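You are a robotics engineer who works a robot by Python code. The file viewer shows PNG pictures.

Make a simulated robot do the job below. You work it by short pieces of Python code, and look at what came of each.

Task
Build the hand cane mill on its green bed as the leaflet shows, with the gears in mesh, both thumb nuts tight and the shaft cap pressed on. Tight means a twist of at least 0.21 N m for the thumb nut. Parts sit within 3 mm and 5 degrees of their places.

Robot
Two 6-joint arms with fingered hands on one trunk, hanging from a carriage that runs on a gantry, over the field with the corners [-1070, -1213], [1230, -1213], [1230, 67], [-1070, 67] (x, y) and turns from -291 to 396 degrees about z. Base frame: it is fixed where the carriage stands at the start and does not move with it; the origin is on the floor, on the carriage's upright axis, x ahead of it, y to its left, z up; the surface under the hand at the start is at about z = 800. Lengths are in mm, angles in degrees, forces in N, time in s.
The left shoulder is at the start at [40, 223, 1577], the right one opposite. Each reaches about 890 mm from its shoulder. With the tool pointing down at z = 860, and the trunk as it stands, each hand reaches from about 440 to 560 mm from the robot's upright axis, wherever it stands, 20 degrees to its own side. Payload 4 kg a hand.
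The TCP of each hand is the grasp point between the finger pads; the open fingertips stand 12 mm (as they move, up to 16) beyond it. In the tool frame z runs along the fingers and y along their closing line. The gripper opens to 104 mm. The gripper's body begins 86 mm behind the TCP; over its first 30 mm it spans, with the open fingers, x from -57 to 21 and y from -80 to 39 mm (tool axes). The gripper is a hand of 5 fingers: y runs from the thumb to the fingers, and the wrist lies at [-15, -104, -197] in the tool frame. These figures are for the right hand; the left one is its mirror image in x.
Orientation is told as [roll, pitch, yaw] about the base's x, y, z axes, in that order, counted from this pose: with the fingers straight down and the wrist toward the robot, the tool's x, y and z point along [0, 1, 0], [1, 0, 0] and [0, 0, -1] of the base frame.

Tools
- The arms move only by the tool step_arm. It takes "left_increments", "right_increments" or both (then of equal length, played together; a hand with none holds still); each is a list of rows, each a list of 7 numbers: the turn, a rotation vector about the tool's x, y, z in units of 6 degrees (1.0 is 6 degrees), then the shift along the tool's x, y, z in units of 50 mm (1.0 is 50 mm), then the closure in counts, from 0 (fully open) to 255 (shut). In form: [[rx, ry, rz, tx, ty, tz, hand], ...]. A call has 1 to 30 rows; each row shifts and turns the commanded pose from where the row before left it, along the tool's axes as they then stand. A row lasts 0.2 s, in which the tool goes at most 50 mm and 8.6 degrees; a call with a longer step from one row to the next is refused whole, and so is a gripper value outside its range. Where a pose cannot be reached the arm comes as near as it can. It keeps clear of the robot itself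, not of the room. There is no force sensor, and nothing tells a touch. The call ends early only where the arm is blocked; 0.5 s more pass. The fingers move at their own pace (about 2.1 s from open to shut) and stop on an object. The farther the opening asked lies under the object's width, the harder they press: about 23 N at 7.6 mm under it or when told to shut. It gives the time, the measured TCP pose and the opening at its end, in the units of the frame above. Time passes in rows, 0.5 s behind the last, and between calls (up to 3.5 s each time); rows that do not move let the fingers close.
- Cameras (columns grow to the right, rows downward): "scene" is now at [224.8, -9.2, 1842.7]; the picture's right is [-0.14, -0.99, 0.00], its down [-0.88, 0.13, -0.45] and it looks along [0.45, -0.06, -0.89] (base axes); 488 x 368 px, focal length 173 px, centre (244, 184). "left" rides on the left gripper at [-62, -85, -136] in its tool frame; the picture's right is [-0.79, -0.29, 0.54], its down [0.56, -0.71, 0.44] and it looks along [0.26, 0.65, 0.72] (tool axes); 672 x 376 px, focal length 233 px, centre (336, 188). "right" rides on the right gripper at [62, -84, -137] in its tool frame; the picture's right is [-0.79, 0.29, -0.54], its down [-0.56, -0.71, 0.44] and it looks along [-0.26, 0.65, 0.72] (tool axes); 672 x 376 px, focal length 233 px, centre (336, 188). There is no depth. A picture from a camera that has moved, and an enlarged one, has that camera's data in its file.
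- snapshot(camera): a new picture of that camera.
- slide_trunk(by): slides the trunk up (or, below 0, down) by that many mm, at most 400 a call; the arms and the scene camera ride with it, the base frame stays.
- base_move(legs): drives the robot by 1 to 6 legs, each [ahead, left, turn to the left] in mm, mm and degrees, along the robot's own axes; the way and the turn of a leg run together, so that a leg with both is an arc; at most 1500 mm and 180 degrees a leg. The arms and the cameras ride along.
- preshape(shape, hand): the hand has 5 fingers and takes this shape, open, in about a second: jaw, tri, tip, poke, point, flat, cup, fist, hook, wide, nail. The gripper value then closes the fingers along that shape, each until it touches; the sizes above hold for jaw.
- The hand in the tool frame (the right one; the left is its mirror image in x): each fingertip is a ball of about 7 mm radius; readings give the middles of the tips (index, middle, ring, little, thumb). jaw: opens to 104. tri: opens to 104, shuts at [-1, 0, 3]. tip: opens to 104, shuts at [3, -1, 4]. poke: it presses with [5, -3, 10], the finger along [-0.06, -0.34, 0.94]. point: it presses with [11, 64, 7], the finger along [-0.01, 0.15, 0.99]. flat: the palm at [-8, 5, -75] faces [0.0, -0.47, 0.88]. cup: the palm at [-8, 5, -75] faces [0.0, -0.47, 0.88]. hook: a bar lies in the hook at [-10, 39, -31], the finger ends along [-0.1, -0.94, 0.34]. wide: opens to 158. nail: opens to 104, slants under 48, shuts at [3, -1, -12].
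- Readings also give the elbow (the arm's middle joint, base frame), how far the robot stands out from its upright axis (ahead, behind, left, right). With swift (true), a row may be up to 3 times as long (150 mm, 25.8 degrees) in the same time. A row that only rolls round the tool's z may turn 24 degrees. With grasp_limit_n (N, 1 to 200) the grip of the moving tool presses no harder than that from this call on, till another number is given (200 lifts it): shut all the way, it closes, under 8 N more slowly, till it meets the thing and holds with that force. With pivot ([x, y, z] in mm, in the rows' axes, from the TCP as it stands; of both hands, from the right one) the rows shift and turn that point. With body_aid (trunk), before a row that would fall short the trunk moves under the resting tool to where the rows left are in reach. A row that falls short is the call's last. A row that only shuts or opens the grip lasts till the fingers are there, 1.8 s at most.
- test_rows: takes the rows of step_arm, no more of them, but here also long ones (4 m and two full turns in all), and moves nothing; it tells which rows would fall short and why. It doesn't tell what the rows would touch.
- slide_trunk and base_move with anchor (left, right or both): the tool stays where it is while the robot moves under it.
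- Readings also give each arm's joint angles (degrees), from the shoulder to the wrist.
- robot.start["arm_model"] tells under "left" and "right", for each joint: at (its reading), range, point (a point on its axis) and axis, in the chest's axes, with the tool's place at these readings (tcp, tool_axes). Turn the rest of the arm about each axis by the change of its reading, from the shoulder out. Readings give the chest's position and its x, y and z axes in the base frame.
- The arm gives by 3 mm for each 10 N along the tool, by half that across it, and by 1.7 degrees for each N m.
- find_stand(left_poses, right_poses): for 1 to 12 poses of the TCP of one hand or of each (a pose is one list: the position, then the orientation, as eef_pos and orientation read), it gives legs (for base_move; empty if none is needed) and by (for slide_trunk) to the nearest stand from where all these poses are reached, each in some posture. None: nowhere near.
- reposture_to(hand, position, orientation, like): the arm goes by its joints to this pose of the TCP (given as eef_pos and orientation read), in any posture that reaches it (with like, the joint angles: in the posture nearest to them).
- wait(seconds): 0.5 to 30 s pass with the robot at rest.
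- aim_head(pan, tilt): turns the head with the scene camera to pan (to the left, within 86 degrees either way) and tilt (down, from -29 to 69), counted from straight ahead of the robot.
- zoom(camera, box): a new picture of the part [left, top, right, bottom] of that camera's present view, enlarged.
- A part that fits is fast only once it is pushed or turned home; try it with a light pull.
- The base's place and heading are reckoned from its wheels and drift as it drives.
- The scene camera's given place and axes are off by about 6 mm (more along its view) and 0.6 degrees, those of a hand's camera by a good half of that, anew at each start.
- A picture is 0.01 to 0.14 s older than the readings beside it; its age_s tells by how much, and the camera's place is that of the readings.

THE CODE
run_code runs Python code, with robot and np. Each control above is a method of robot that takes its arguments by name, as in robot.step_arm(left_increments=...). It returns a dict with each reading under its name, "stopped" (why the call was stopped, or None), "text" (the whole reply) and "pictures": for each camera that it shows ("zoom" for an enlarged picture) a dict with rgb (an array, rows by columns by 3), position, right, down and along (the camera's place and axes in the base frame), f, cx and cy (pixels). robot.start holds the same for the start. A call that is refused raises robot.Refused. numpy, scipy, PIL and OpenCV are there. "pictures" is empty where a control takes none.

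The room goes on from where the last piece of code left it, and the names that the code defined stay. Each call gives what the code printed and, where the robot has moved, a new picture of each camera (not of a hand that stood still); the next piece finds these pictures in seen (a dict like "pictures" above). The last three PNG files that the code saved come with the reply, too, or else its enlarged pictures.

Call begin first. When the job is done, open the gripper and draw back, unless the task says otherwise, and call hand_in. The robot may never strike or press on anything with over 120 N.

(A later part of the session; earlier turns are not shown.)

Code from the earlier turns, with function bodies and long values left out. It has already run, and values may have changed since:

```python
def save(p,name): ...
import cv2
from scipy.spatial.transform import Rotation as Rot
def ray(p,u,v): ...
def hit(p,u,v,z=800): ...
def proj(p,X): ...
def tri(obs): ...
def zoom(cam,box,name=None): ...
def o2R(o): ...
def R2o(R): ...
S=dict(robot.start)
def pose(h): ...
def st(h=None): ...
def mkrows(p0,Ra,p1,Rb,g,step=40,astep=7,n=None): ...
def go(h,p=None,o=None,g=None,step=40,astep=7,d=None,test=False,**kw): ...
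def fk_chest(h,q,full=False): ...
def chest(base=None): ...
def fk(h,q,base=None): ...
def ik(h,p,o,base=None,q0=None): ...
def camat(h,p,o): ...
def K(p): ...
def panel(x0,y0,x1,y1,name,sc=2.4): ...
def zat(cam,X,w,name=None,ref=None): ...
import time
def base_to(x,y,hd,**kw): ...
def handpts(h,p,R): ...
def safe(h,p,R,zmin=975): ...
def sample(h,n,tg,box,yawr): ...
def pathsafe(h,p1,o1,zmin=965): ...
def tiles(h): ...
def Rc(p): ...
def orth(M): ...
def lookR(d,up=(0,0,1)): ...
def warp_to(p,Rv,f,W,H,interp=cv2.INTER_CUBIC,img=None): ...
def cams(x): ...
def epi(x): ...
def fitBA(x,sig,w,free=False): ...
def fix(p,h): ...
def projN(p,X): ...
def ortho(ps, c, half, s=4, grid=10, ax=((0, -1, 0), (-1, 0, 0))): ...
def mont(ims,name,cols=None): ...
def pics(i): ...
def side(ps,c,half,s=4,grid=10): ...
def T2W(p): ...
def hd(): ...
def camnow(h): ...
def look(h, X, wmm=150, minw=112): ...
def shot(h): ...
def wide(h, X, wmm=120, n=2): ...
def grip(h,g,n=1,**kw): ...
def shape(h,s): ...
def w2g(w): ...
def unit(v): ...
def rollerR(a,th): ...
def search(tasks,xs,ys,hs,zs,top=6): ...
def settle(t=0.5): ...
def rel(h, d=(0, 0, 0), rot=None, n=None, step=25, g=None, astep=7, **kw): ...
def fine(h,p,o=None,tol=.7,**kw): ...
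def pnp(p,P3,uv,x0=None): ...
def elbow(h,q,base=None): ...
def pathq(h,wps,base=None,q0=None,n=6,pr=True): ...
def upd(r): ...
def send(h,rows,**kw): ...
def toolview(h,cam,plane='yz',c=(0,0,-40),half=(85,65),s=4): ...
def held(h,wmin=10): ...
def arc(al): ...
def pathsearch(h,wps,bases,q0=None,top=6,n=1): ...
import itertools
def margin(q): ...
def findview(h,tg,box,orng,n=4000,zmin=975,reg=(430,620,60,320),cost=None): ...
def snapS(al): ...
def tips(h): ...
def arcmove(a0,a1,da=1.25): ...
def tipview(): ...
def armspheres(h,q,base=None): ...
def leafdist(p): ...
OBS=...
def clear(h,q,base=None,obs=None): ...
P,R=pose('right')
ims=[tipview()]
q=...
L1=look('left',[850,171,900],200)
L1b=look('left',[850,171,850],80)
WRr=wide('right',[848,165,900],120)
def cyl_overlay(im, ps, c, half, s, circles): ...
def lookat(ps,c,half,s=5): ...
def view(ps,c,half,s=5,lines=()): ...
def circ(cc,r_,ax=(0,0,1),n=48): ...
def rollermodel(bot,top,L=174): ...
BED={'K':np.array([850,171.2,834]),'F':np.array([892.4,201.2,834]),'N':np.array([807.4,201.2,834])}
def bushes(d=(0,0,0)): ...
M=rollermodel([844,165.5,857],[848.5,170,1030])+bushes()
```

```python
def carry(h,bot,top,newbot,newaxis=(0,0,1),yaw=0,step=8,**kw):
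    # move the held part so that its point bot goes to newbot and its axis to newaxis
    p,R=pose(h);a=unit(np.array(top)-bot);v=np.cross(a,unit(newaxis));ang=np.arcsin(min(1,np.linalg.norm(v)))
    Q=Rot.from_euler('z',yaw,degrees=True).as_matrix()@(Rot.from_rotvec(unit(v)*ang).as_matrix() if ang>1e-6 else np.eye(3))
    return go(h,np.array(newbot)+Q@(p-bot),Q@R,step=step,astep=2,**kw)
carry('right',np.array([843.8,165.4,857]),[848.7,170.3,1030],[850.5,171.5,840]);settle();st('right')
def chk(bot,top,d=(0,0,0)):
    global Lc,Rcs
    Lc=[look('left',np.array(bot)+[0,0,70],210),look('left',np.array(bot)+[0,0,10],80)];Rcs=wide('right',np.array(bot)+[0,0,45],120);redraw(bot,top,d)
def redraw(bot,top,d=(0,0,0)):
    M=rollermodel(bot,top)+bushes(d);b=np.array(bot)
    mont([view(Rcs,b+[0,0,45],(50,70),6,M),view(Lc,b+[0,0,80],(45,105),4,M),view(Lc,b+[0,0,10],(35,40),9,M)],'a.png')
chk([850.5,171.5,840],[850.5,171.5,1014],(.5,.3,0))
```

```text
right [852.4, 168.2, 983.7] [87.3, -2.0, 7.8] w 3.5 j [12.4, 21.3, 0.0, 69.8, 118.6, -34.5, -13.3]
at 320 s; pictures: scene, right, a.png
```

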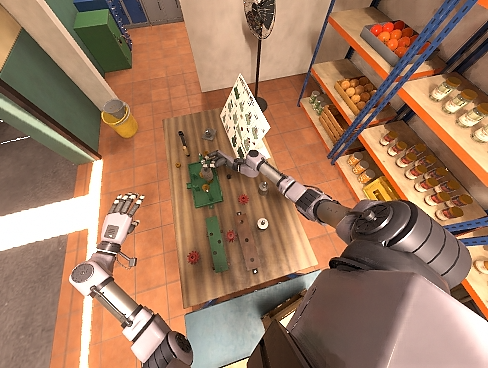

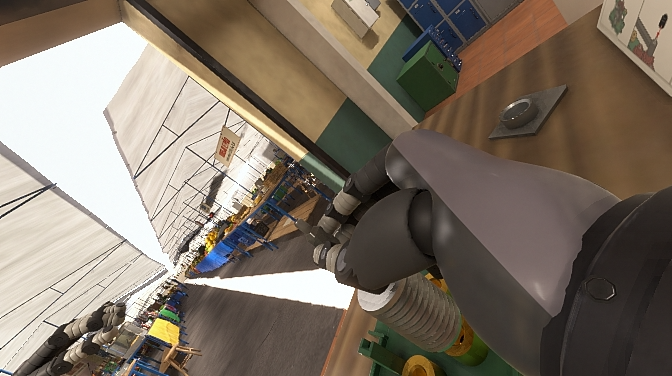

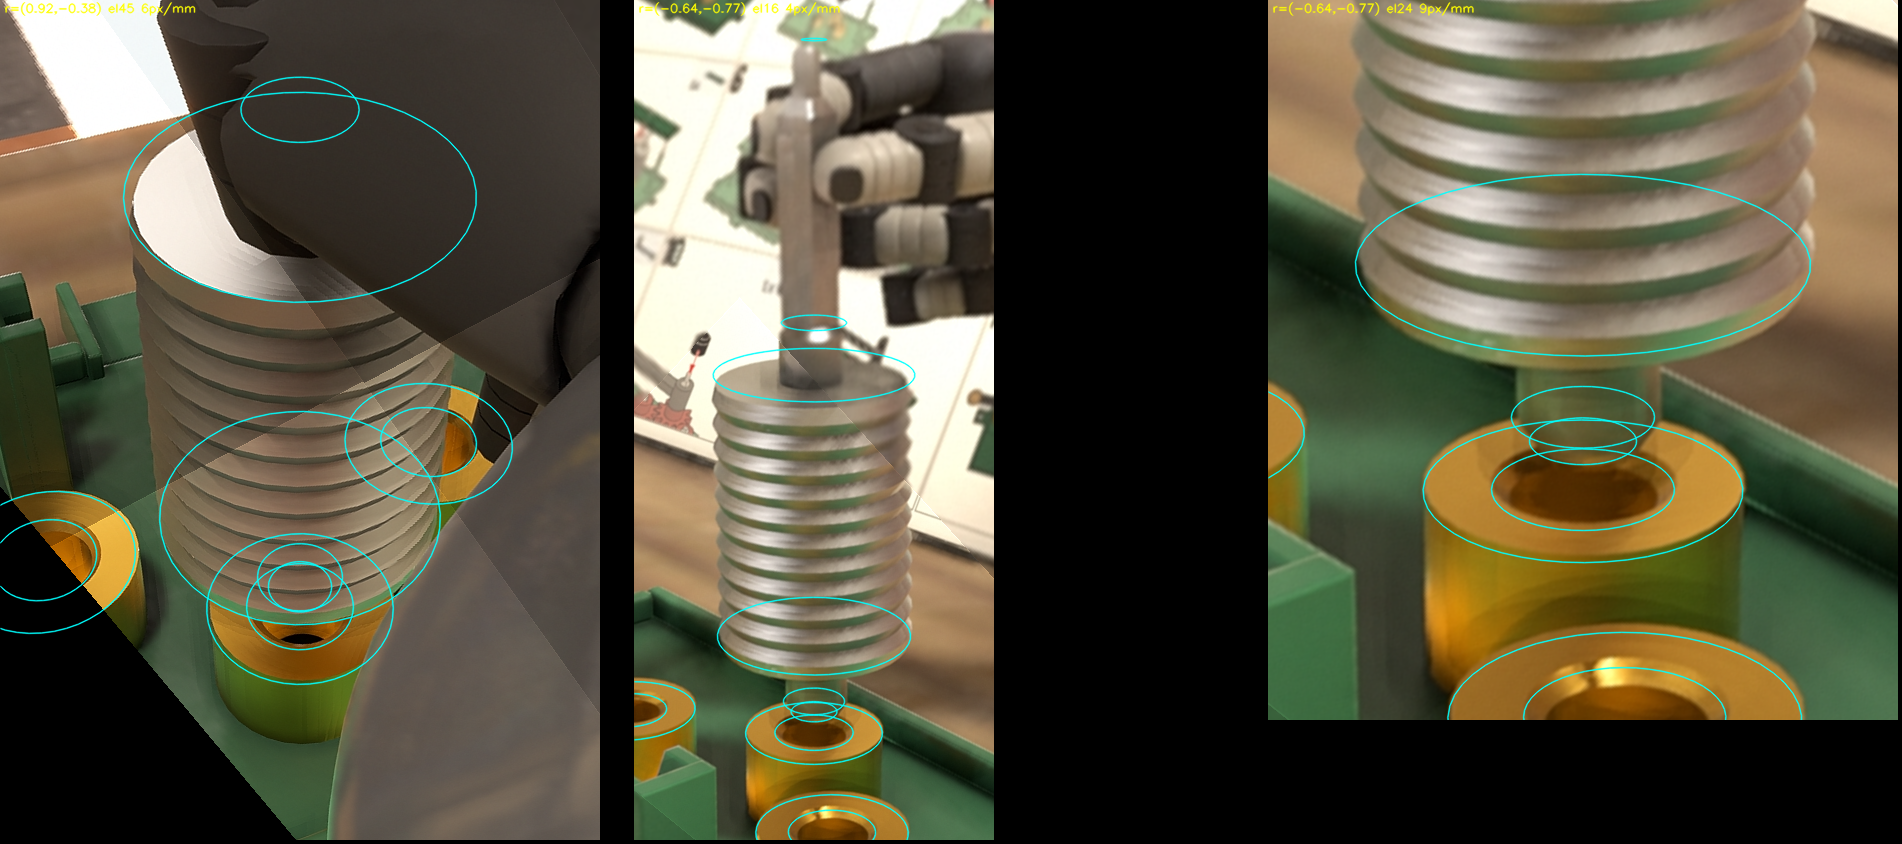

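```python
rel('right',(-0.5,0,-15),n=8);settle();st('right');print(clear('right',S['right_joint angles']))
chk([850.5,171.5,824],[850.5,171.5,998],(.5,.3,0))
mont([view(look('left',[704,-86,930],200),[704,-86,930],(90,90),3)],'b.png')
```

```text
right [852.7, 168.8, 967.0] [87.3, -2.0, 7.8] w 3.5 j [13.9, 20.8, 0.0, 64.9, 122.0, -36.6, -18.2]
(20, 's1s')
at 322 s; pictures: scene, right, a.png, b.png
```

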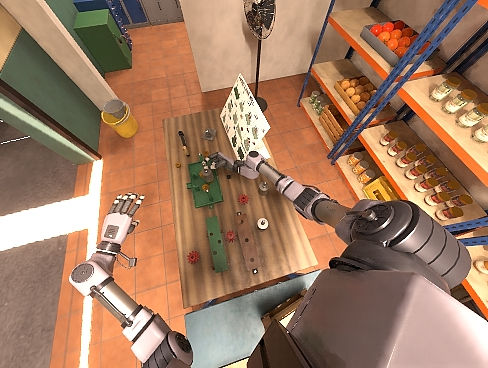

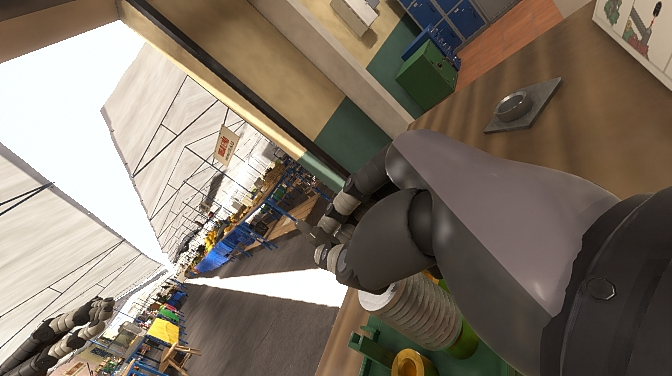

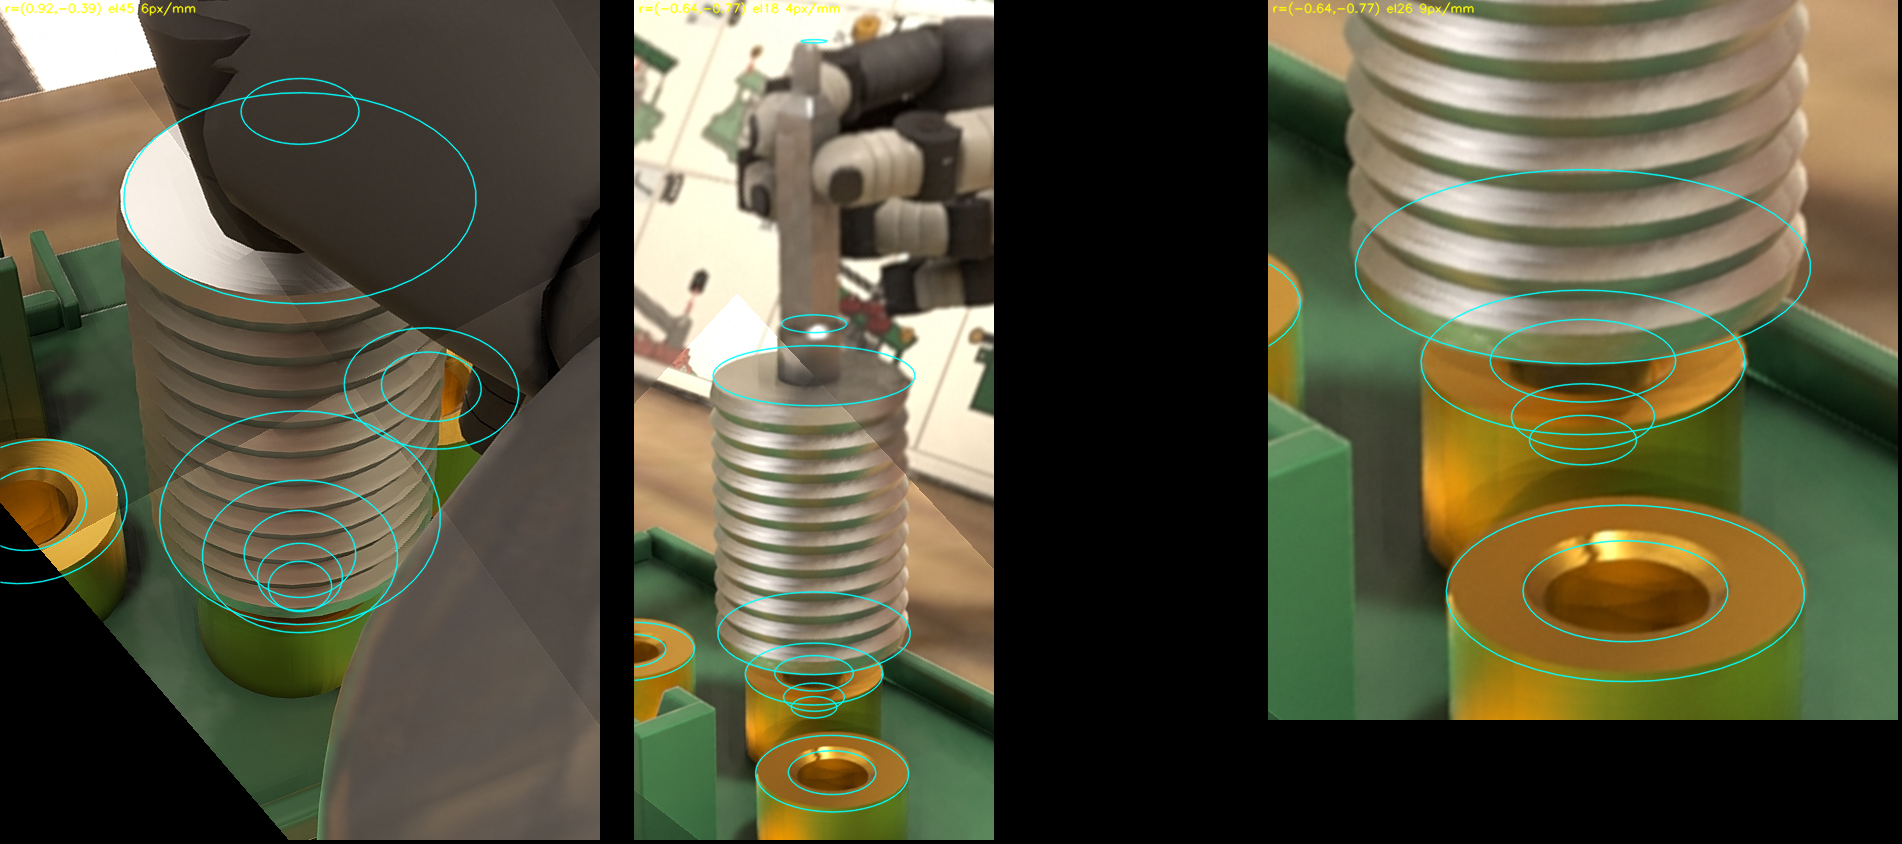

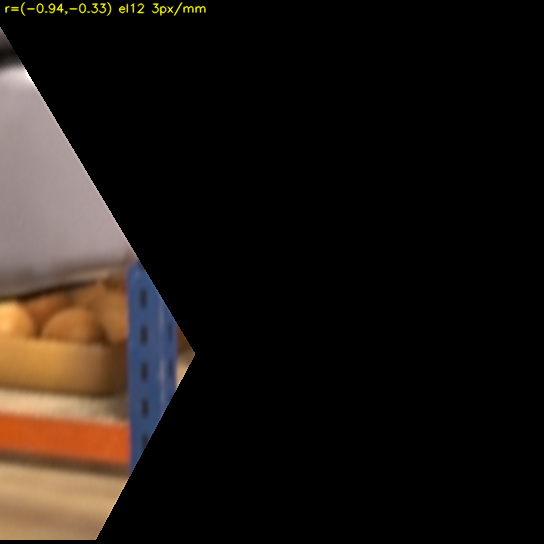

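```python
rel('right',(-0.5,-1,-12),n=8);settle();st('right')
grip('right',w2g(20));grip('right',w2g(50));st('right')
p,R=pose('right');rel('right',-R[:,2]*25+[0,0,15],step=10);rel('right',(-10,0,60),step=20);settle();st('right')
chk([850.5,171.5,812],[850.5,171.5,986],(.5,.3,0))
```

```text
right [852.6, 168.3, 956.9] [87.3, -2.1, 7.8] w 4.1 j [15.2, 20.5, 0.0, 60.6, 124.8, -38.5, -22.4]
right [850.3, 170.0, 955.9] [87.3, -2.0, 7.8] w 48.6 j [15.0, 20.4, 0.0, 60.5, 125.0, -38.5, -22.6]
right [845.2, 144.0, 1032.6] [87.3, -2.0, 7.8] w 48.7 j [5.8, 26.3, 0.0, 85.8, 110.5, -28.9, 2.7]
at 331 s; pictures: scene, right, a.png
```

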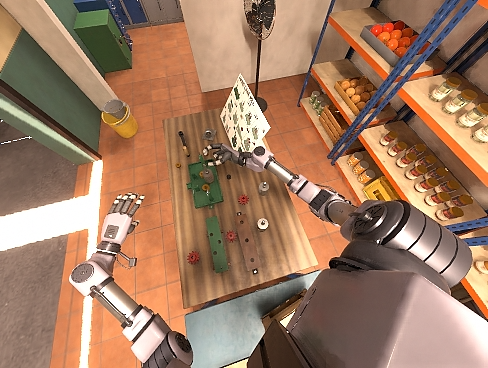

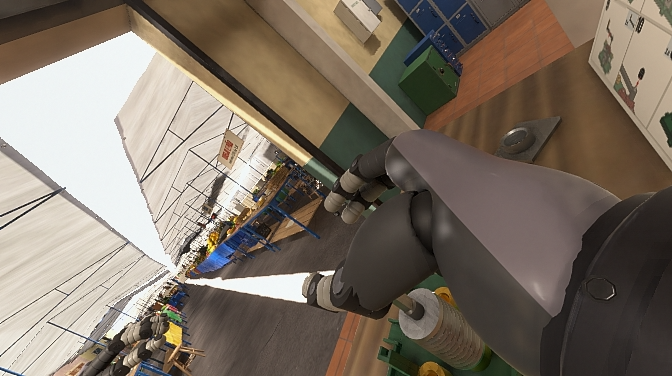

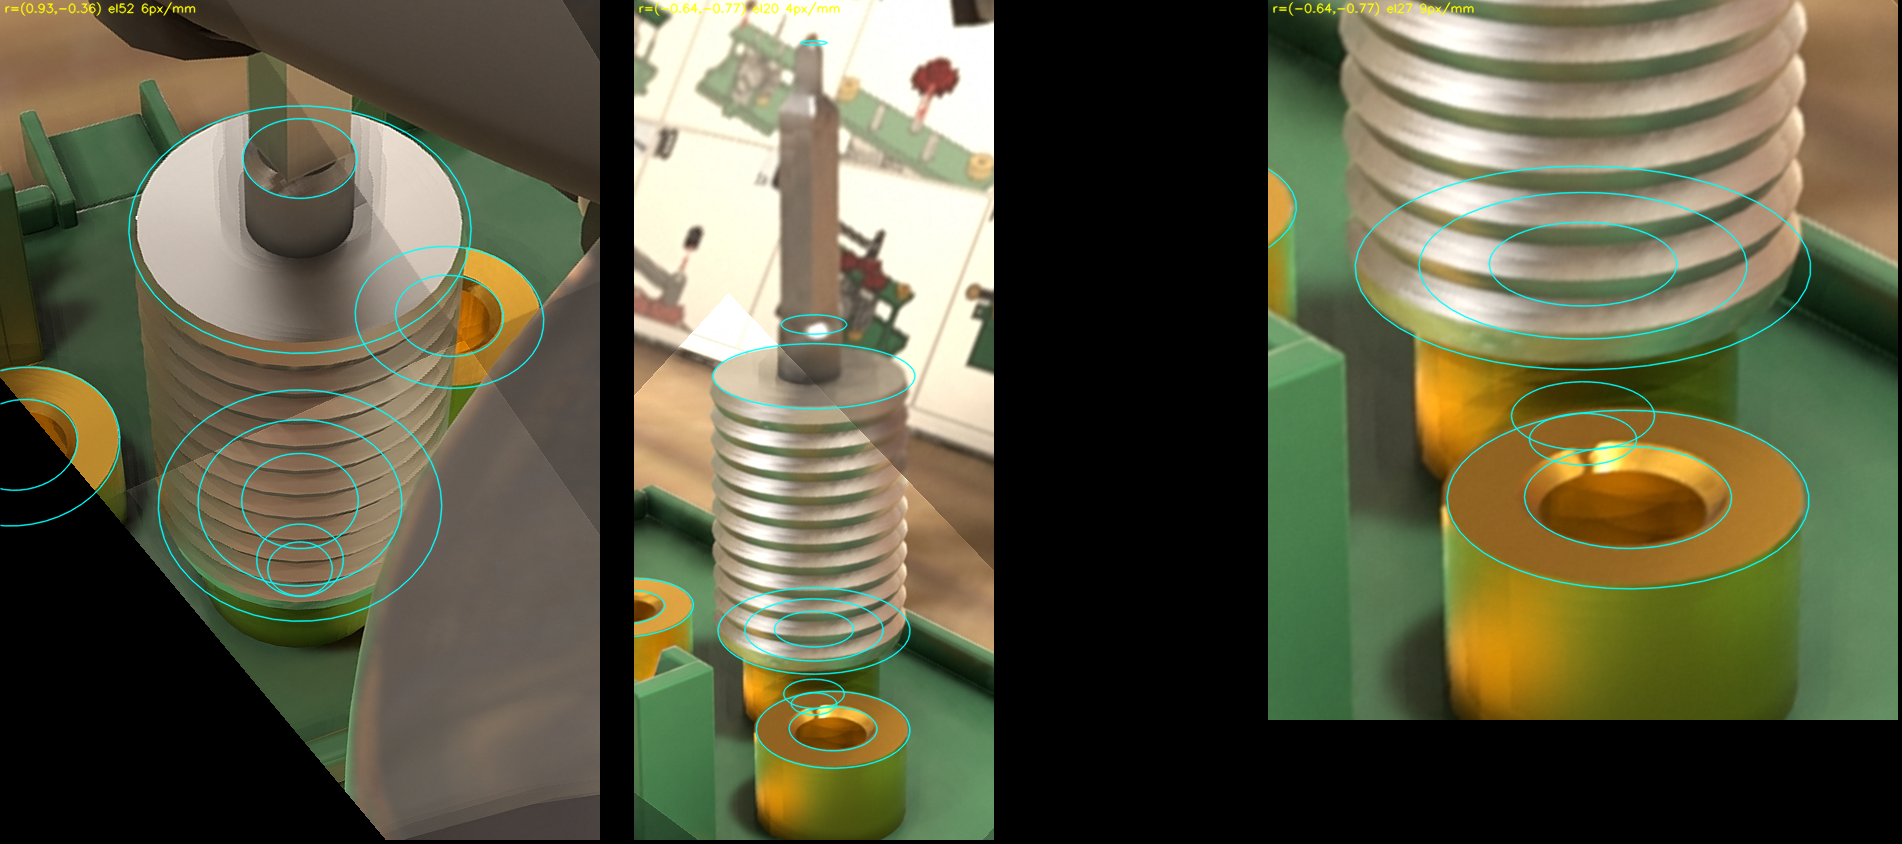

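```python
OBS['king']=((850.5,171.5),8,989)
def plan(h,wps,n=4,pr=False):
    out=pathq(h,wps,n=n,pr=pr);ms=[margin(q) for q,e in out];cl=[clear(h,q) for q,e in out]
    print('err',max(e for q,e in out),'margin',round(min(ms),1),out[int(np.argmin(ms))][0].round(),'clear',min(cl),'end',out[-1][0].round());return max(e for q,e in out)<1 and min(ms)>-1
def route(h,wps,minclear=5,**kw):
    out=pathq(h,wps,n=5,pr=False);ms=[margin(q) for q,e in out];cl=min(clear(h,q) for q,e in out)
    if max(e for q,e in out)>1 or min(ms)<-1 or cl[0]<minclear:
        raise RuntimeError('bad route: err %s margin %s %s clear %s'%(max(e for q,e in out),min(ms),out[int(np.argmin(ms))][0].round(),cl))
    for p,o in wps: go(h,p,o,**kw)
    settle()
wps=[([800,120,1080],[70,0,25]),([740,20,1030],[20,0,45]),([740,-90,1010],[0,0,45])]
plan('right',wps,pr=True)
```

```text
[ 834.  138. 1044.] [  4.  28.   0.  91. 101. -32.  12.] 0.0 elbow [ 494. -228. 1106.] wrist [ 773.  -77. 1050.]
[ 823.  132. 1056.] [  4.  31.   0.  96.  94. -36.  19.] 0.0 elbow [ 497. -241. 1112.] wrist [ 777.  -86. 1078.]
[ 811.  126. 1068.] [  3.  33.   0. 100.  90. -40.  23.] 0.0 elbow [ 502. -253. 1120.] wrist [ 782.  -93. 1105.]
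[ 800.  120. 1080.] [  4.  36.   0. 103.  87. -45.  27.] 0.0 elbow [ 510. -264. 1129.] wrist [ 786.  -97. 1133.]
[ 785.   95. 1068.] [  1.  40.   0. 108.  81. -50.  25.] 0.0 elbow [ 509. -286. 1141.] wrist [ 779. -110. 1158.]
[ 770.   70. 1055.] [ -2.  43.   0. 113.  73. -54.  24.] 0.0 elbow [ 506. -303. 1151.] wrist [ 766. -116. 1180.]
[ 755.   45. 1042.] [ -5.  44.   0. 118.  64. -59.  21.] 0.0 elbow [ 499. -316. 1157.] wrist [ 748. -116. 1198.]
[ 740.   20. 1030.] [ -8.  44.   0. 123.  55. -66.  18.] 0.0 elbow [ 487. -322. 1155.] wrist [ 724. -112. 1210.]
[ 740.   -8. 1025.] [-14.  50.   0. 125.  52. -60.  20.] 0.0 elbow [ 485. -353. 1182.] wrist [ 712. -128. 1212.]
[ 740.  -35. 1020.] [-21.  57.   0. 127.  47. -53.  24.] 0.0 elbow [ 487. -383. 1220.] wrist [ 701. -144. 1212.]
[ 740.  -62. 1015.] [-31.  67.   0. 127.  39. -43.  33.] 0.0 elbow [ 500. -409. 1276.] wrist [ 689. -159. 1210.]
[ 740.  -90. 1010.] [-42.  78.   0. 126.  23. -34.  50.] 6.8 elbow [ 523. -416. 1331.] wrist [ 678. -168. 1204.]
err 6.8 margin 7.8 [-31.  67.   0. 127.  39. -43.  33.] clear (42, 'leaf') end [-42.  78.   0. 126.  23. -34.  50.]
at 331 s; pictures: none, as the robot has not moved
```

```python
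QN=np.array([10,20,0,80,30,-60,0.])
def search2(groups,bases,top=6):
    res=[]
    for b in bases:
        tot=[];ch=[]
        for h,ps,oris in groups:
            best=(-99,None)
            for o in oris:
                ms=[];q=QN
                for p in ps:
                    q,e=ik(h,np.array(p,float),o,b,q);ms.append(margin(q) if e<1 else -50)
                    if ms[-1]<best[0] or ms[-1]<0: break
                if min(ms)>best[0]: best=(min(ms),o)
            tot.append(best[0]);ch.append(best[1])
            if best[0]<0: break
        res.append((round(min(tot),1),b,np.round(tot),ch))
    res.sort(key=lambda a:-a[0])
    for r_ in res[:top]: print(*r_)
    return res
t=time.time()
res=search2([('right',[[892,201,935],[892,201,1080]],[[0,0,y] for y in (70,90,110)]),('right',[[807,201,935],[807,201,1080]],[[0,0,110]]),('right',[[705,-86,920],[705,-86,1050]],[[0,0,y] for y in (10,40,70)]),('right',[[532,-18,920],[532,-18,1050]],[[0,0,y] for y in (10,40,70)])],
 [list(b) for b in itertools.product([100,180,260],[-100,-20,60],[25,35,45],[1450,1530])]);print(time.time()-t)
res=search2([('right',[[892,201,935],[892,201,1080]],[[0,0,y] for y in (70,90,110)]),('right',[[705,-86,920],[705,-86,1050]],[[0,0,y] for y in (10,40,70)])],
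 [list(b) for b in itertools.product([100,180,260],[-100,-20,60],[25,35,45],[1450,1530])])
```

```text
1.1 [180, 60, 45, 1530] [11. 20.  2.  1.] [[0, 0, 70], [0, 0, 110], [0, 0, 10], [0, 0, 10]]
-0.1 [180, -20, 45, 1450] [23. 12. -0.] [[0, 0, 70], [0, 0, 110], [0, 0, 10]]
-0.9 [260, -100, 35, 1450] [ 1. -1.] [[0, 0, 70], [0, 0, 110]]
-0.9 [260, -20, 35, 1530] [ 8.  6. 10. -1.] [[0, 0, 70], [0, 0, 110], [0, 0, 10], [0, 0, 70]]
-1.0 [260, -20, 25, 1450] [-1.] [[0, 0, 70]]
-1.2 [260, -100, 45, 1450] [15. 11. -1.] [[0, 0, 90], [0, 0, 110], [0, 0, 10]]
16.816988468170166
7.7 [260, -20, 35, 1530] [ 8. 10.] [[0, 0, 70], [0, 0, 10]]
7.6 [260, 60, 35, 1530] [18.  8.] [[0, 0, 90], [0, 0, 40]]
6.1 [260, -20, 45, 1530] [21.  6.] [[0, 0, 90], [0, 0, 10]]
4.3 [260, 60, 25, 1530] [ 4. 12.] [[0, 0, 70], [0, 0, 70]]
2.5 [180, 60, 35, 1450] [19.  2.] [[0, 0, 70], [0, 0, 10]]
2.0 [180, 60, 45, 1530] [11.  2.] [[0, 0, 70], [0, 0, 10]]
at 331 s; pictures: none, as the robot has not moved
```

```python
route('right',[([800,120,1080],[70,0,25]),([760,60,1040],[20,0,45])],step=25,astep=5)
upd(robot.slide_trunk(by=115));st()
def yawrange(h,p,ys=range(-60,181,10),base=None,rp=(0,0)):
    out=[]
    for y in ys:
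        q,e=ik(h,np.array(p,float),[rp[0],rp[1],y],base,QN)
        if e<1 and margin(q)>0: out.append((y,int(margin(q))))
    return out
for p in [[892,201,935],[807,201,935],[705,-86,920],[705,-86,1050],[532,-18,920],[532,-18,1050]]: print(p,yawrange('right',p))
```

```text
left [686.7, 442.7, 1146.7] [19.2, -45.9, -39.8] w 103.7 j [22.2, 1.7, 0.0, 82.9, 76.9, -61.5, -83.0]
right [760.0, 60.3, 1154.6] [20.5, -0.3, 45.0] w 48.8 j [2.9, 31.5, 0.0, 118.7, 49.2, -77.2, 13.6]
base [203.1, 39.8, 33.9] chest [200.8, 41.5, 1519.2] t 337.1
[892, 201, 935] [(10, 5), (20, 7), (30, 8), (40, 10), (50, 10)]
[807, 201, 935] [(10, 0), (20, 1), (30, 3), (40, 4), (50, 6), (60, 9), (70, 10), (80, 12), (90, 13), (100, 14)]
[705, -86, 920] [(-60, 12), (-50, 12), (-40, 13), (-30, 15), (-20, 16), (-10, 19), (0, 21), (10, 24), (20, 27), (30, 30), (40, 30), (50, 31), (60, 33), (70, 36), (80, 39), (90, 42), (100, 41), (110, 33), (120, 26), (130, 18), (140, 12), (150, 6), (160, 1)]
[705, -86, 1050] [(-60, 7), (-50, 13), (-40, 14), (-30, 16), (-20, 16), (-10, 14), (0, 12), (10, 11), (20, 11), (30, 11), (40, 11), (50, 12), (60, 13), (70, 14), (80, 17), (90, 19), (100, 23), (110, 26), (120, 27), (130, 17), (140, 8)]
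[532, -18, 920] [(30, 1), (40, 5), (50, 9), (60, 13), (70, 17), (80, 19), (90, 20), (100, 21), (110, 23), (120, 24), (130, 19), (140, 12), (150, 5)]
[532, -18, 1050] [(120, 0), (130, 2), (140, 4)]
at 337 s; pictures: scene, right, left
```

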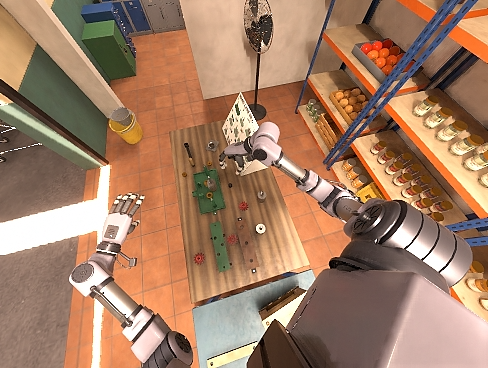

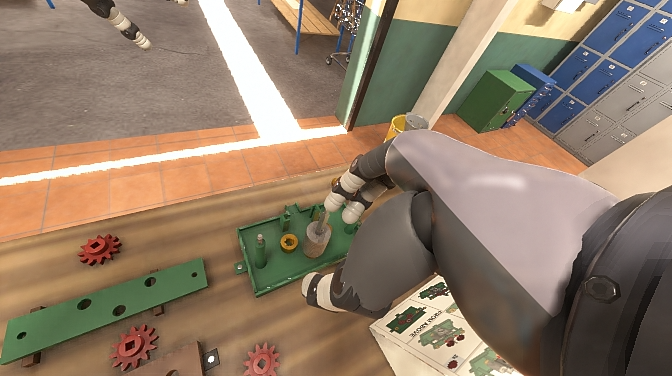

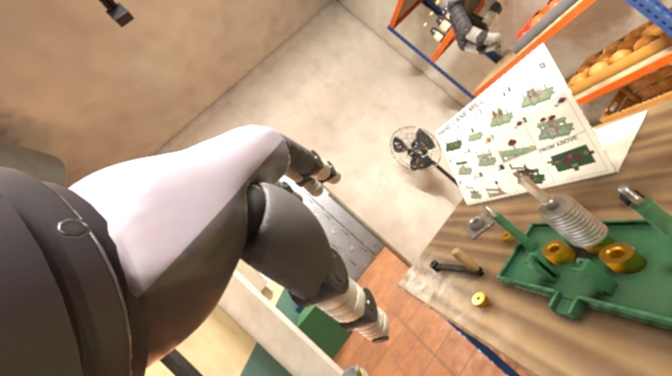

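```python
upd(robot.slide_trunk(by=-54));shape('right','tip');grip('right',w2g(30))
for p in [[892,201,935],[807,201,935],[705,-86,920],[705,-86,1050]]: print(p,yawrange('right',p))
route('right',[([750,-60,1000],[0,0,50])]);V1=wide('right',[705,-86,905],90)
route('right',[([745,-70,990],[0,0,100])]);V2=wide('right',[705,-86,905],90)
mont([ortho(W_,[705,-86,z_],(35,35),8,5) for z_ in (892,930) for W_ in (V1,V2)],'a.png',2)
```

```text
[892, 201, 935] [(-20, 2), (-10, 3), (0, 4), (10, 5), (20, 6), (30, 8), (40, 10), (50, 12), (60, 13), (70, 15), (80, 2)]
[807, 201, 935] [(20, 0), (30, 2), (40, 4), (50, 6), (60, 8), (70, 10), (80, 12), (90, 13), (100, 14), (110, 14), (120, 14)]
[705, -86, 920] [(-60, 12), (-50, 12), (-40, 13), (-30, 15), (-20, 17), (-10, 20), (0, 23), (10, 26), (20, 25), (30, 24), (40, 24), (50, 24), (60, 25), (70, 27), (80, 30), (90, 32), (100, 36), (110, 33), (120, 25), (130, 16), (140, 9), (150, 2)]
[705, -86, 1050] [(-50, 5), (-40, 10), (-30, 11), (-20, 8), (-10, 6), (0, 4), (10, 3), (20, 2), (30, 3), (40, 4), (50, 6), (90, 13), (100, 16), (110, 19), (120, 22), (130, 20), (140, 9)]
at 346 s; pictures: scene, right, left, a.png
```

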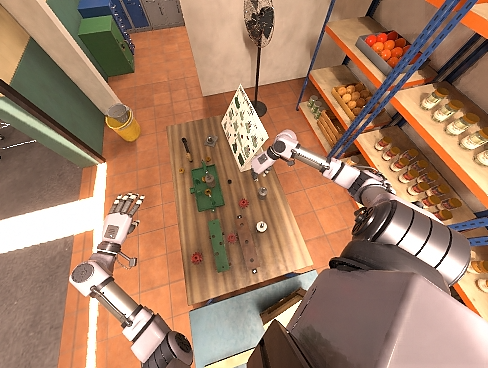

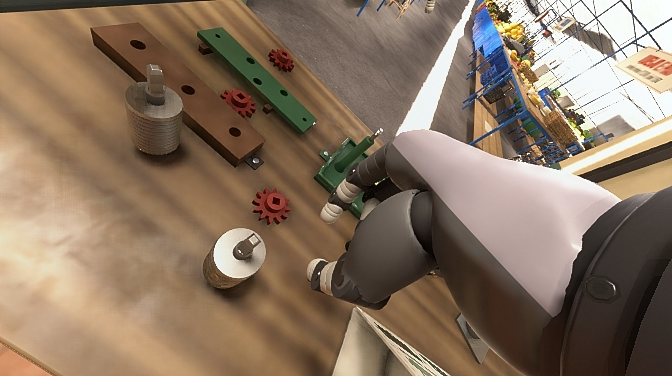

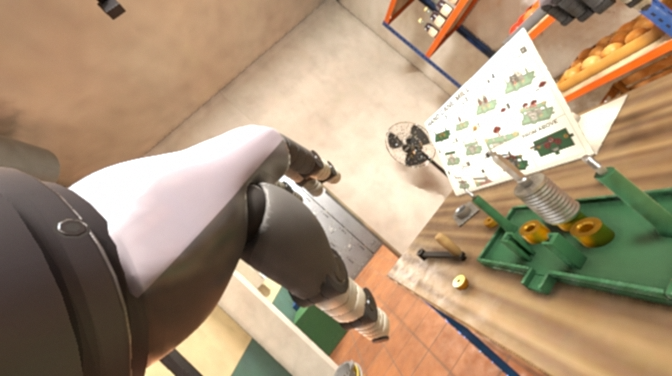

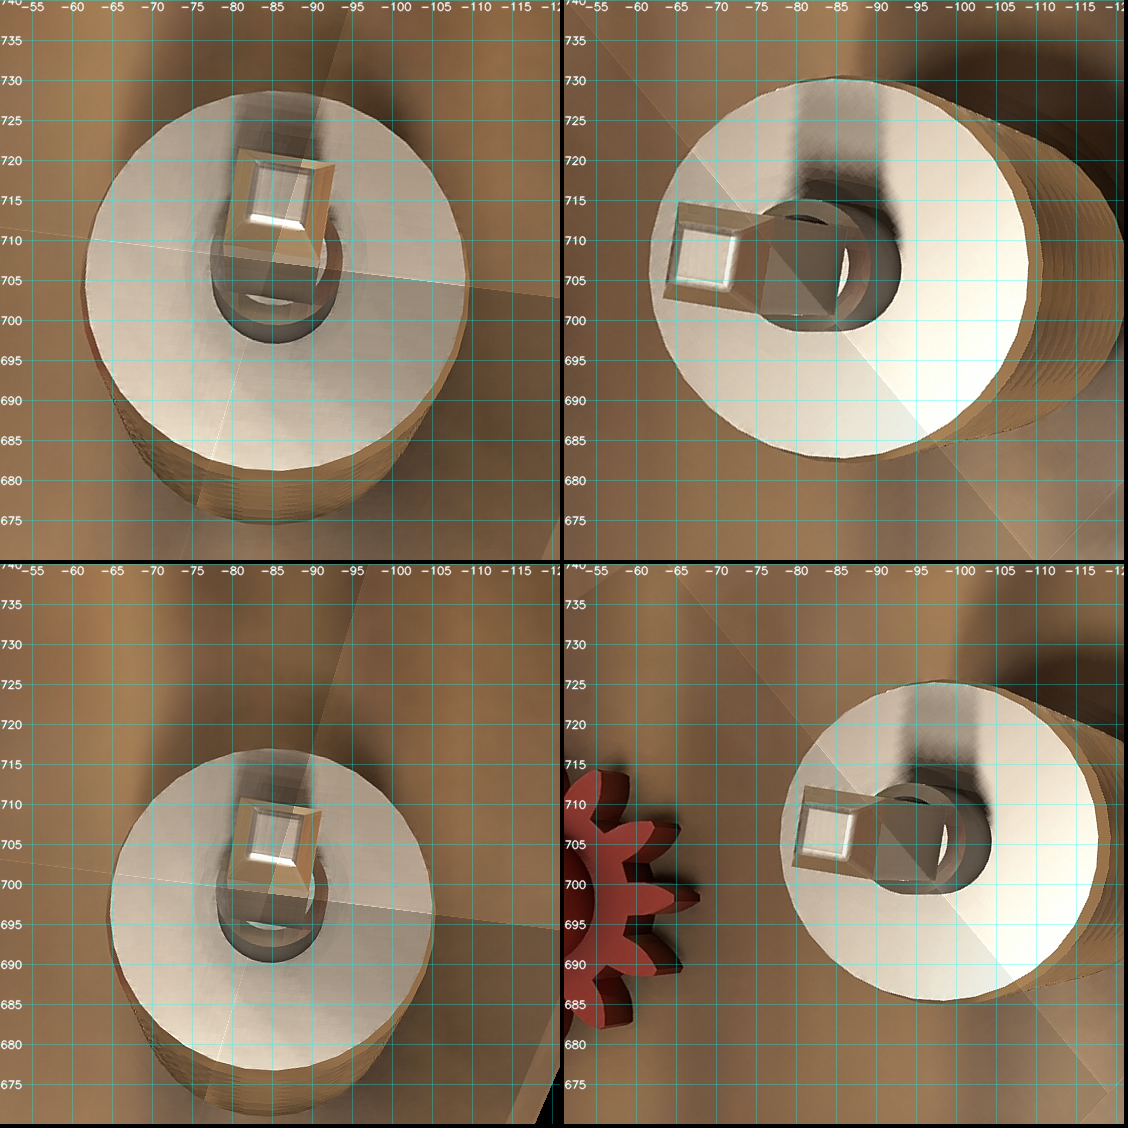

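```python
def pinchpose(h,c,ang,off=18,mid=(3.5,-0.5,3.0)):
    sg=1 if h=='right' else -1
    R=o2R([0,0,ang-sg*off]);return np.array(c,float)-R@(np.array(mid)*[sg,1,1]),R
P,R=pinchpose('right',[705.6,-85.4,914.5],81)
OBS.pop('s1');OBS.pop('s1s')
route('right',[(P+[0,0,50],R)]);grip('right',w2g(26));go('right',P,R,step=10);settle();st('right');print(P);tips('right')
tg=np.array([705.6,-85.4,910]);b=findview('left',tg,([520,330,1020],[720,480,1100]),([-20,-50,-70],[30,0,0]),2000,reg=(430,600,80,300),cost=lambda p,o,c:np.linalg.norm(c['position']-tg)/10);print(b)
go('left',b[1],b[2]);settle()
mont([view(look('left',tg,100),tg,(40,45),6),zoom('right',[270,190,400,300])['rgb']],'a.png')
```

```text
right [708.6, -86.3, 918.1] [-0.1, -0.1, 63.1] w 22.9 j [-23.4, 37.5, 0.0, 107.7, 49.8, -46.3, -25.7]
[708.95 -86.54 917.5 ]
  tips [7.4, 18.9, 3.2] [-9.7, -4.8, -46.7] [0.1, -21.3, 4.2] w 22.9
(np.float64(43.40743744312218), array([ 561.,  331., 1054.]), array([ -5., -50., -32.]), array([  1.,   4.,   0., 101.,  85., -70., -73.]), array([ 397.,  374., 1081.]))
at 353 s; pictures: scene, right, left, a.png
```

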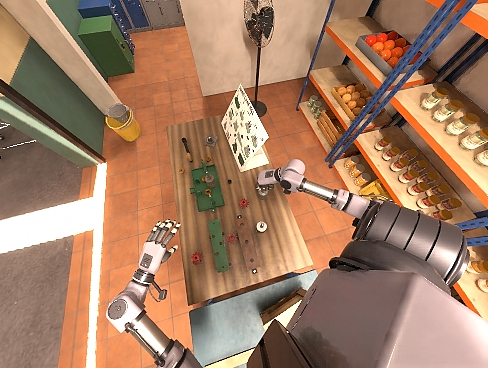

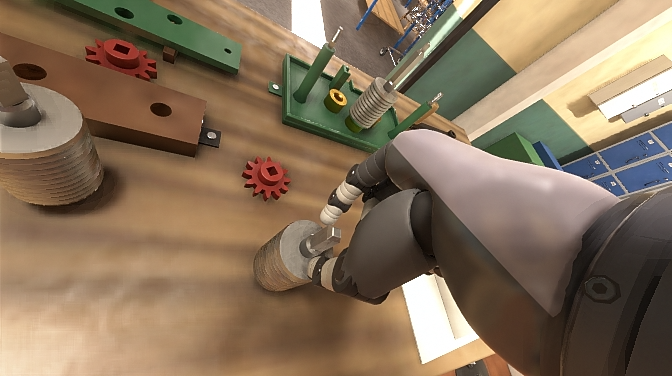

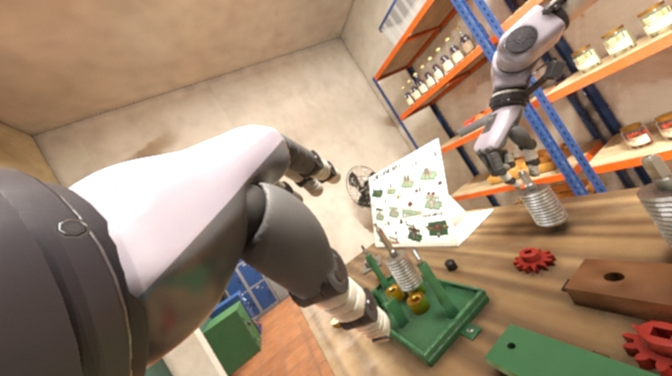

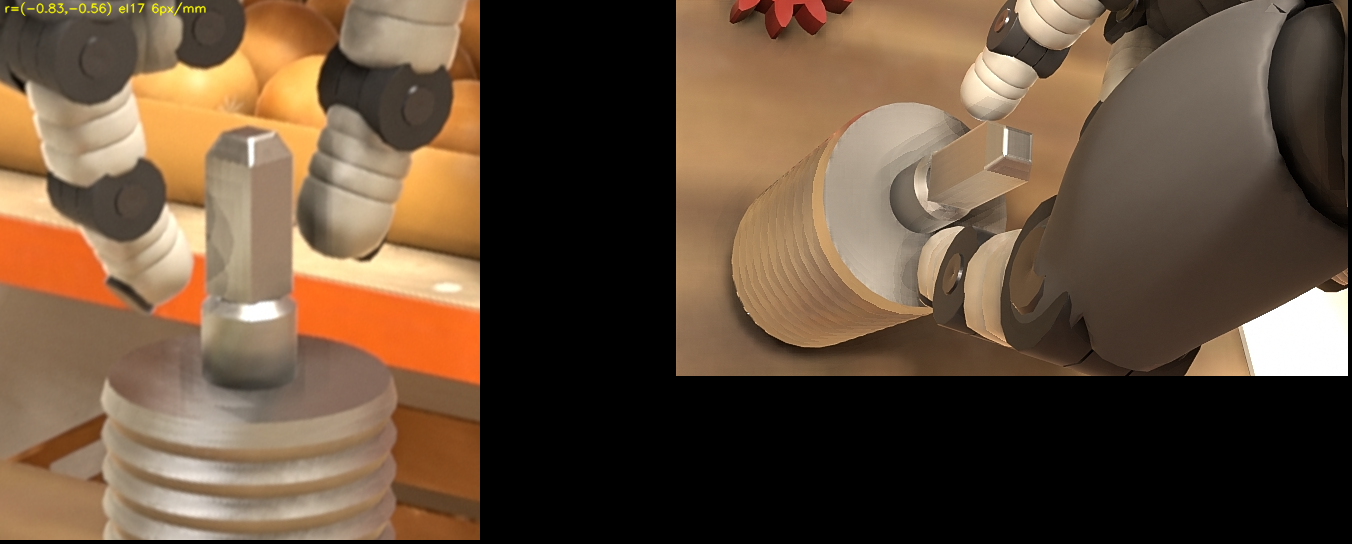

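```python
def duo(tg,half=(35,60),s=5): return [view(look('left',tg,2.2*max(half)),tg,half,s),zoom('right',[270,190,400,300])['rgb'][:,80:500]]
tg=np.array([705.6,-85.4,885]);grip('right',255,2);st('right');tips('right');ims=duo(tg)
rel('right',(0,0,6),n=4);settle(1);st('right');tips('right');ims+=duo(tg)
mont(ims,'a.png')
```

```text
right [708.2, -86.9, 917.9] [-0.1, -0.1, 63.1] w 3.5 j [-23.3, 37.6, 0.0, 107.5, 50.0, -46.3, -25.8]
  tips [5.5, 8.4, 2.2] [-10.2, -3.5, -57.3] [-5.6, -8.6, 2.6] w 3.5
right [708.4, -89.3, 921.4] [0.0, -0.2, 63.1] w 2.9 j [-24.0, 38.6, 0.0, 108.5, 50.0, -46.0, -24.7]
  tips [6.3, 8.7, 3.7] [-9.8, -3.8, -58.8] [0.2, -9.5, 2.9] w 2.9
at 357 s; pictures: scene, right, a.png
```

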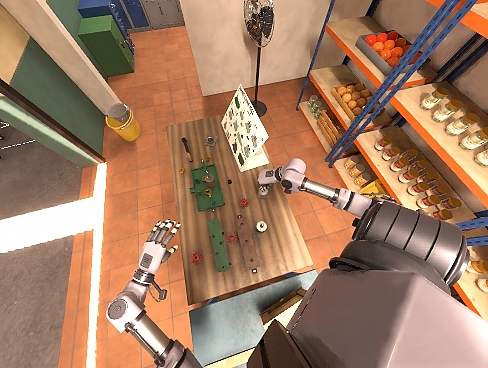

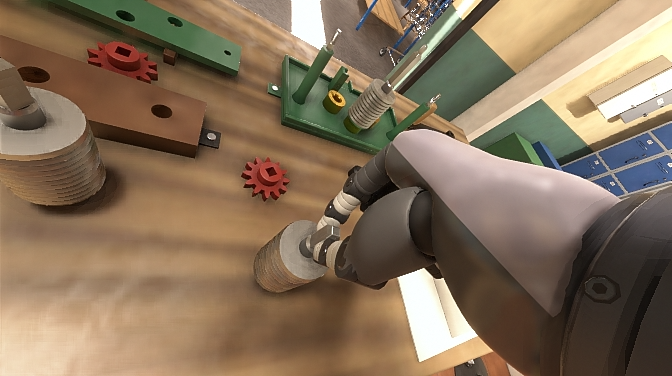

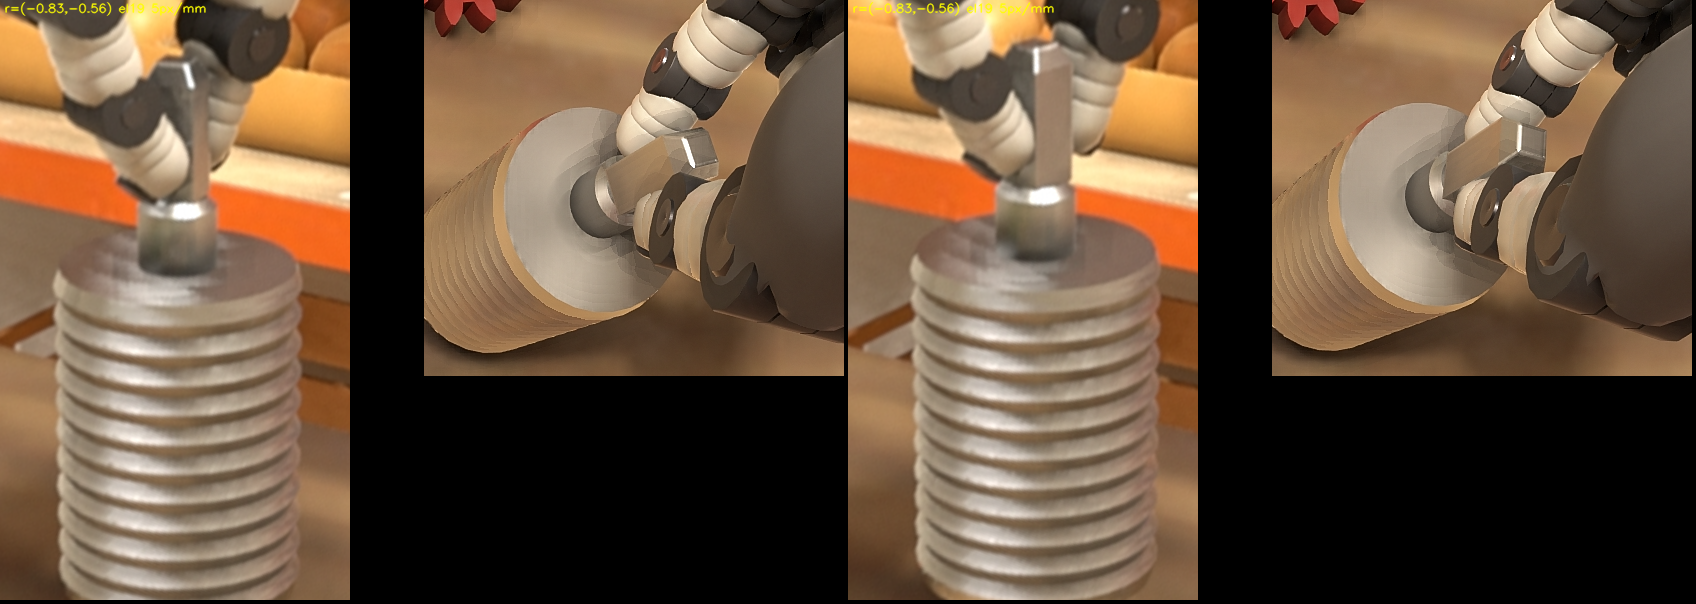

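```python
ims=[]
for d in [(0,0,5),(0,15,0),(0,15,0),(0,0,0)]:
    rel('right',d,n=4);settle(1);st('right');tips('right');ims.append(zoom('right',[270,190,400,300])['rgb'][:,80:500])
mont(ims,'a.png');mont([view(look('left',[705,-57,870],170),[705,-57,870],(40,75),5)],'b.png')
```

```text
right [708.7, -87.8, 928.8] [0.0, -0.2, 63.1] w 2.9 j [-24.5, 39.6, 0.0, 109.7, 49.9, -46.0, -23.3]
  tips [6.3, 8.7, 3.7] [-9.8, -3.8, -58.8] [-0.5, -9.2, 2.8] w 2.9
right [708.4, -70.4, 928.0] [0.0, -0.1, 63.1] w 2.9 j [-22.2, 36.1, 0.0, 109.8, 47.3, -49.2, -23.5]
  tips [6.3, 8.7, 3.7] [-9.8, -3.8, -58.8] [-1.0, -8.9, 3.3] w 2.9
right [709.0, -57.8, 929.6] [0.0, -0.1, 63.1] w 2.9 j [-20.1, 33.0, 0.0, 109.7, 45.0, -51.8, -24.0]
  tips [6.3, 8.7, 3.7] [-9.8, -3.8, -58.8] [0.7, -8.7, 3.5] w 2.9
right [709.0, -57.7, 929.6] [0.0, -0.1, 63.1] w 2.9 j [-20.1, 33.0, 0.0, 109.7, 45.0, -51.8, -24.0]
  tips [6.3, 8.7, 3.7] [-9.8, -3.8, -58.8] [0.7, -8.7, 3.5] w 2.9
at 366 s; pictures: scene, right, a.png, b.png
```

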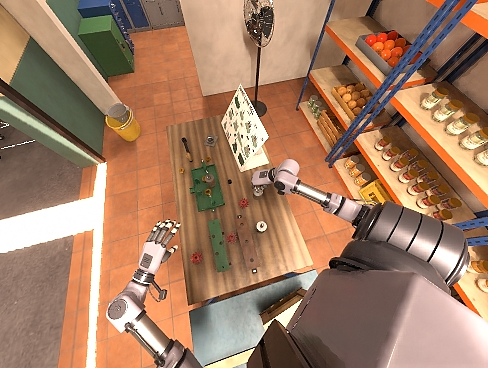

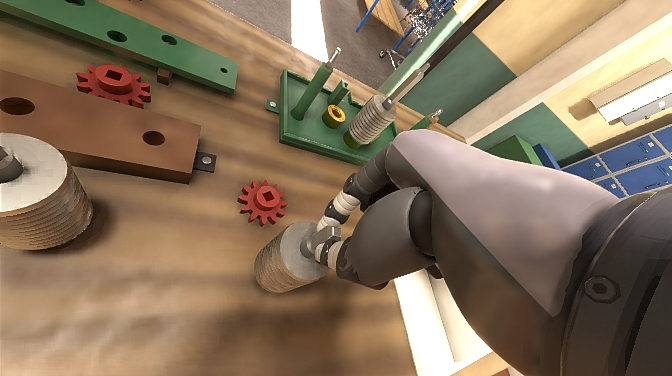

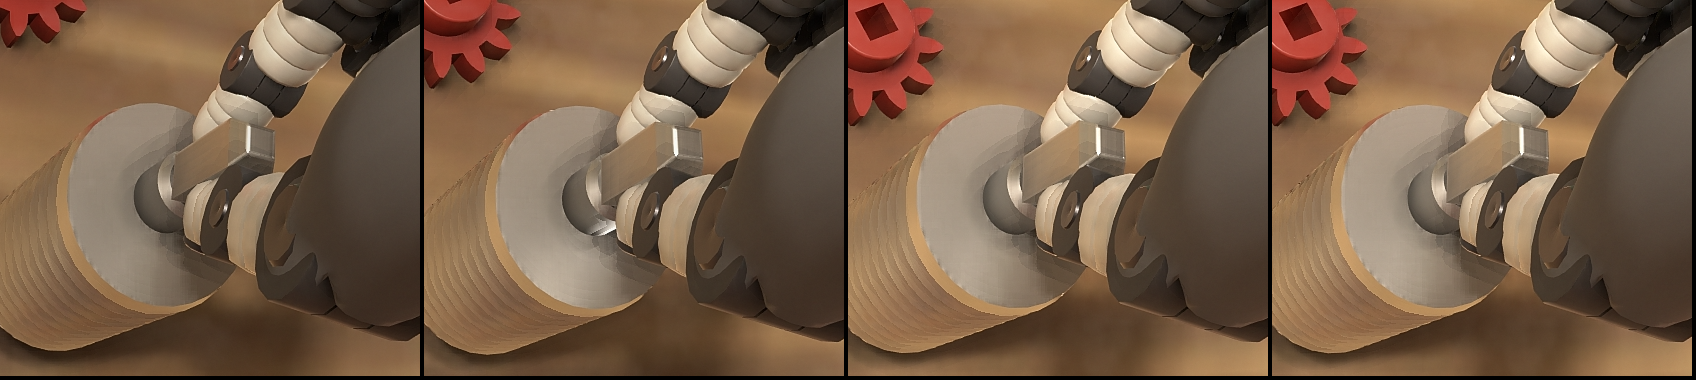

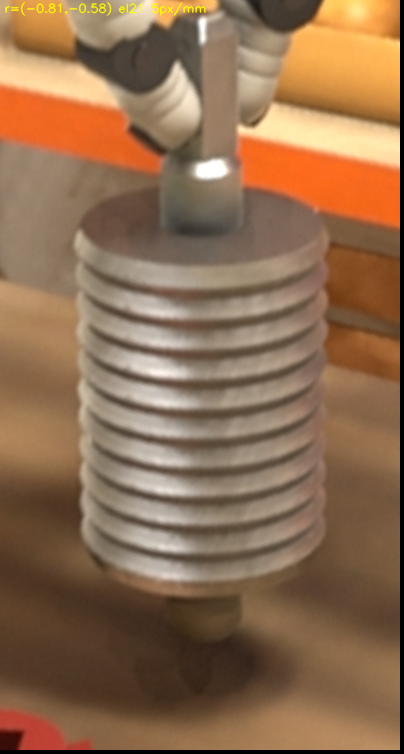

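```python
def pinchR(h,c,yaw,mid=(3.5,-0.5,3.0)):
    sg=1 if h=='right' else -1
    R=o2R([0,0,yaw]);return np.array(c,float)-R@(np.array(mid)*[sg,1,1]),R
PF,RF=pinchR('right',[892.9,201.5,1060],77)
wps=[([750,10,980],[0,0,63]),([800,70,1063],[0,0,65]),([895,120,1063],[0,0,72]),(PF,RF)]
plan('right',wps+[(PF-[0,0,135],RF)])
route('right',wps,step=12,astep=2);st('right');held('right',1.5)
tg=np.array([892,201,870.]);b=findview('left',tg,([640,380,1000],[800,560,1100]),([-20,-50,-70],[30,0,0]),2000,reg=(430,600,100,280),cost=lambda p,o,c:np.linalg.norm(c['position']-tg)/10);print(b)
go('left',b[1],b[2]);settle()
mont([view(look('left',[892,201,960],260),[892,201,960],(70,130),3),zoom('right',[270,190,400,300])['rgb'][:,80:500]],'a.png')
```

```text
err 3.0 margin 2.2 [ 54.   6.   0.  17.  39. -50. -67.] clear (21, 'king') end [ 54.   6.   0.  17.  39. -50. -67.]
right [896.9, 200.5, 1061.5] [-0.4, -0.1, 76.9] w 2.8 j [41.9, 6.5, 0.0, 63.5, 31.0, -78.8, -45.3]
(np.float64(33.38823238838572), array([ 713.,  470., 1043.]), array([ 25., -47., -46.]), array([  34.,    4.,    0.,   54.,   92.,  -63., -108.]), array([ 542.,  484., 1047.]))
at 378 s; pictures: scene, right, left, a.png
```

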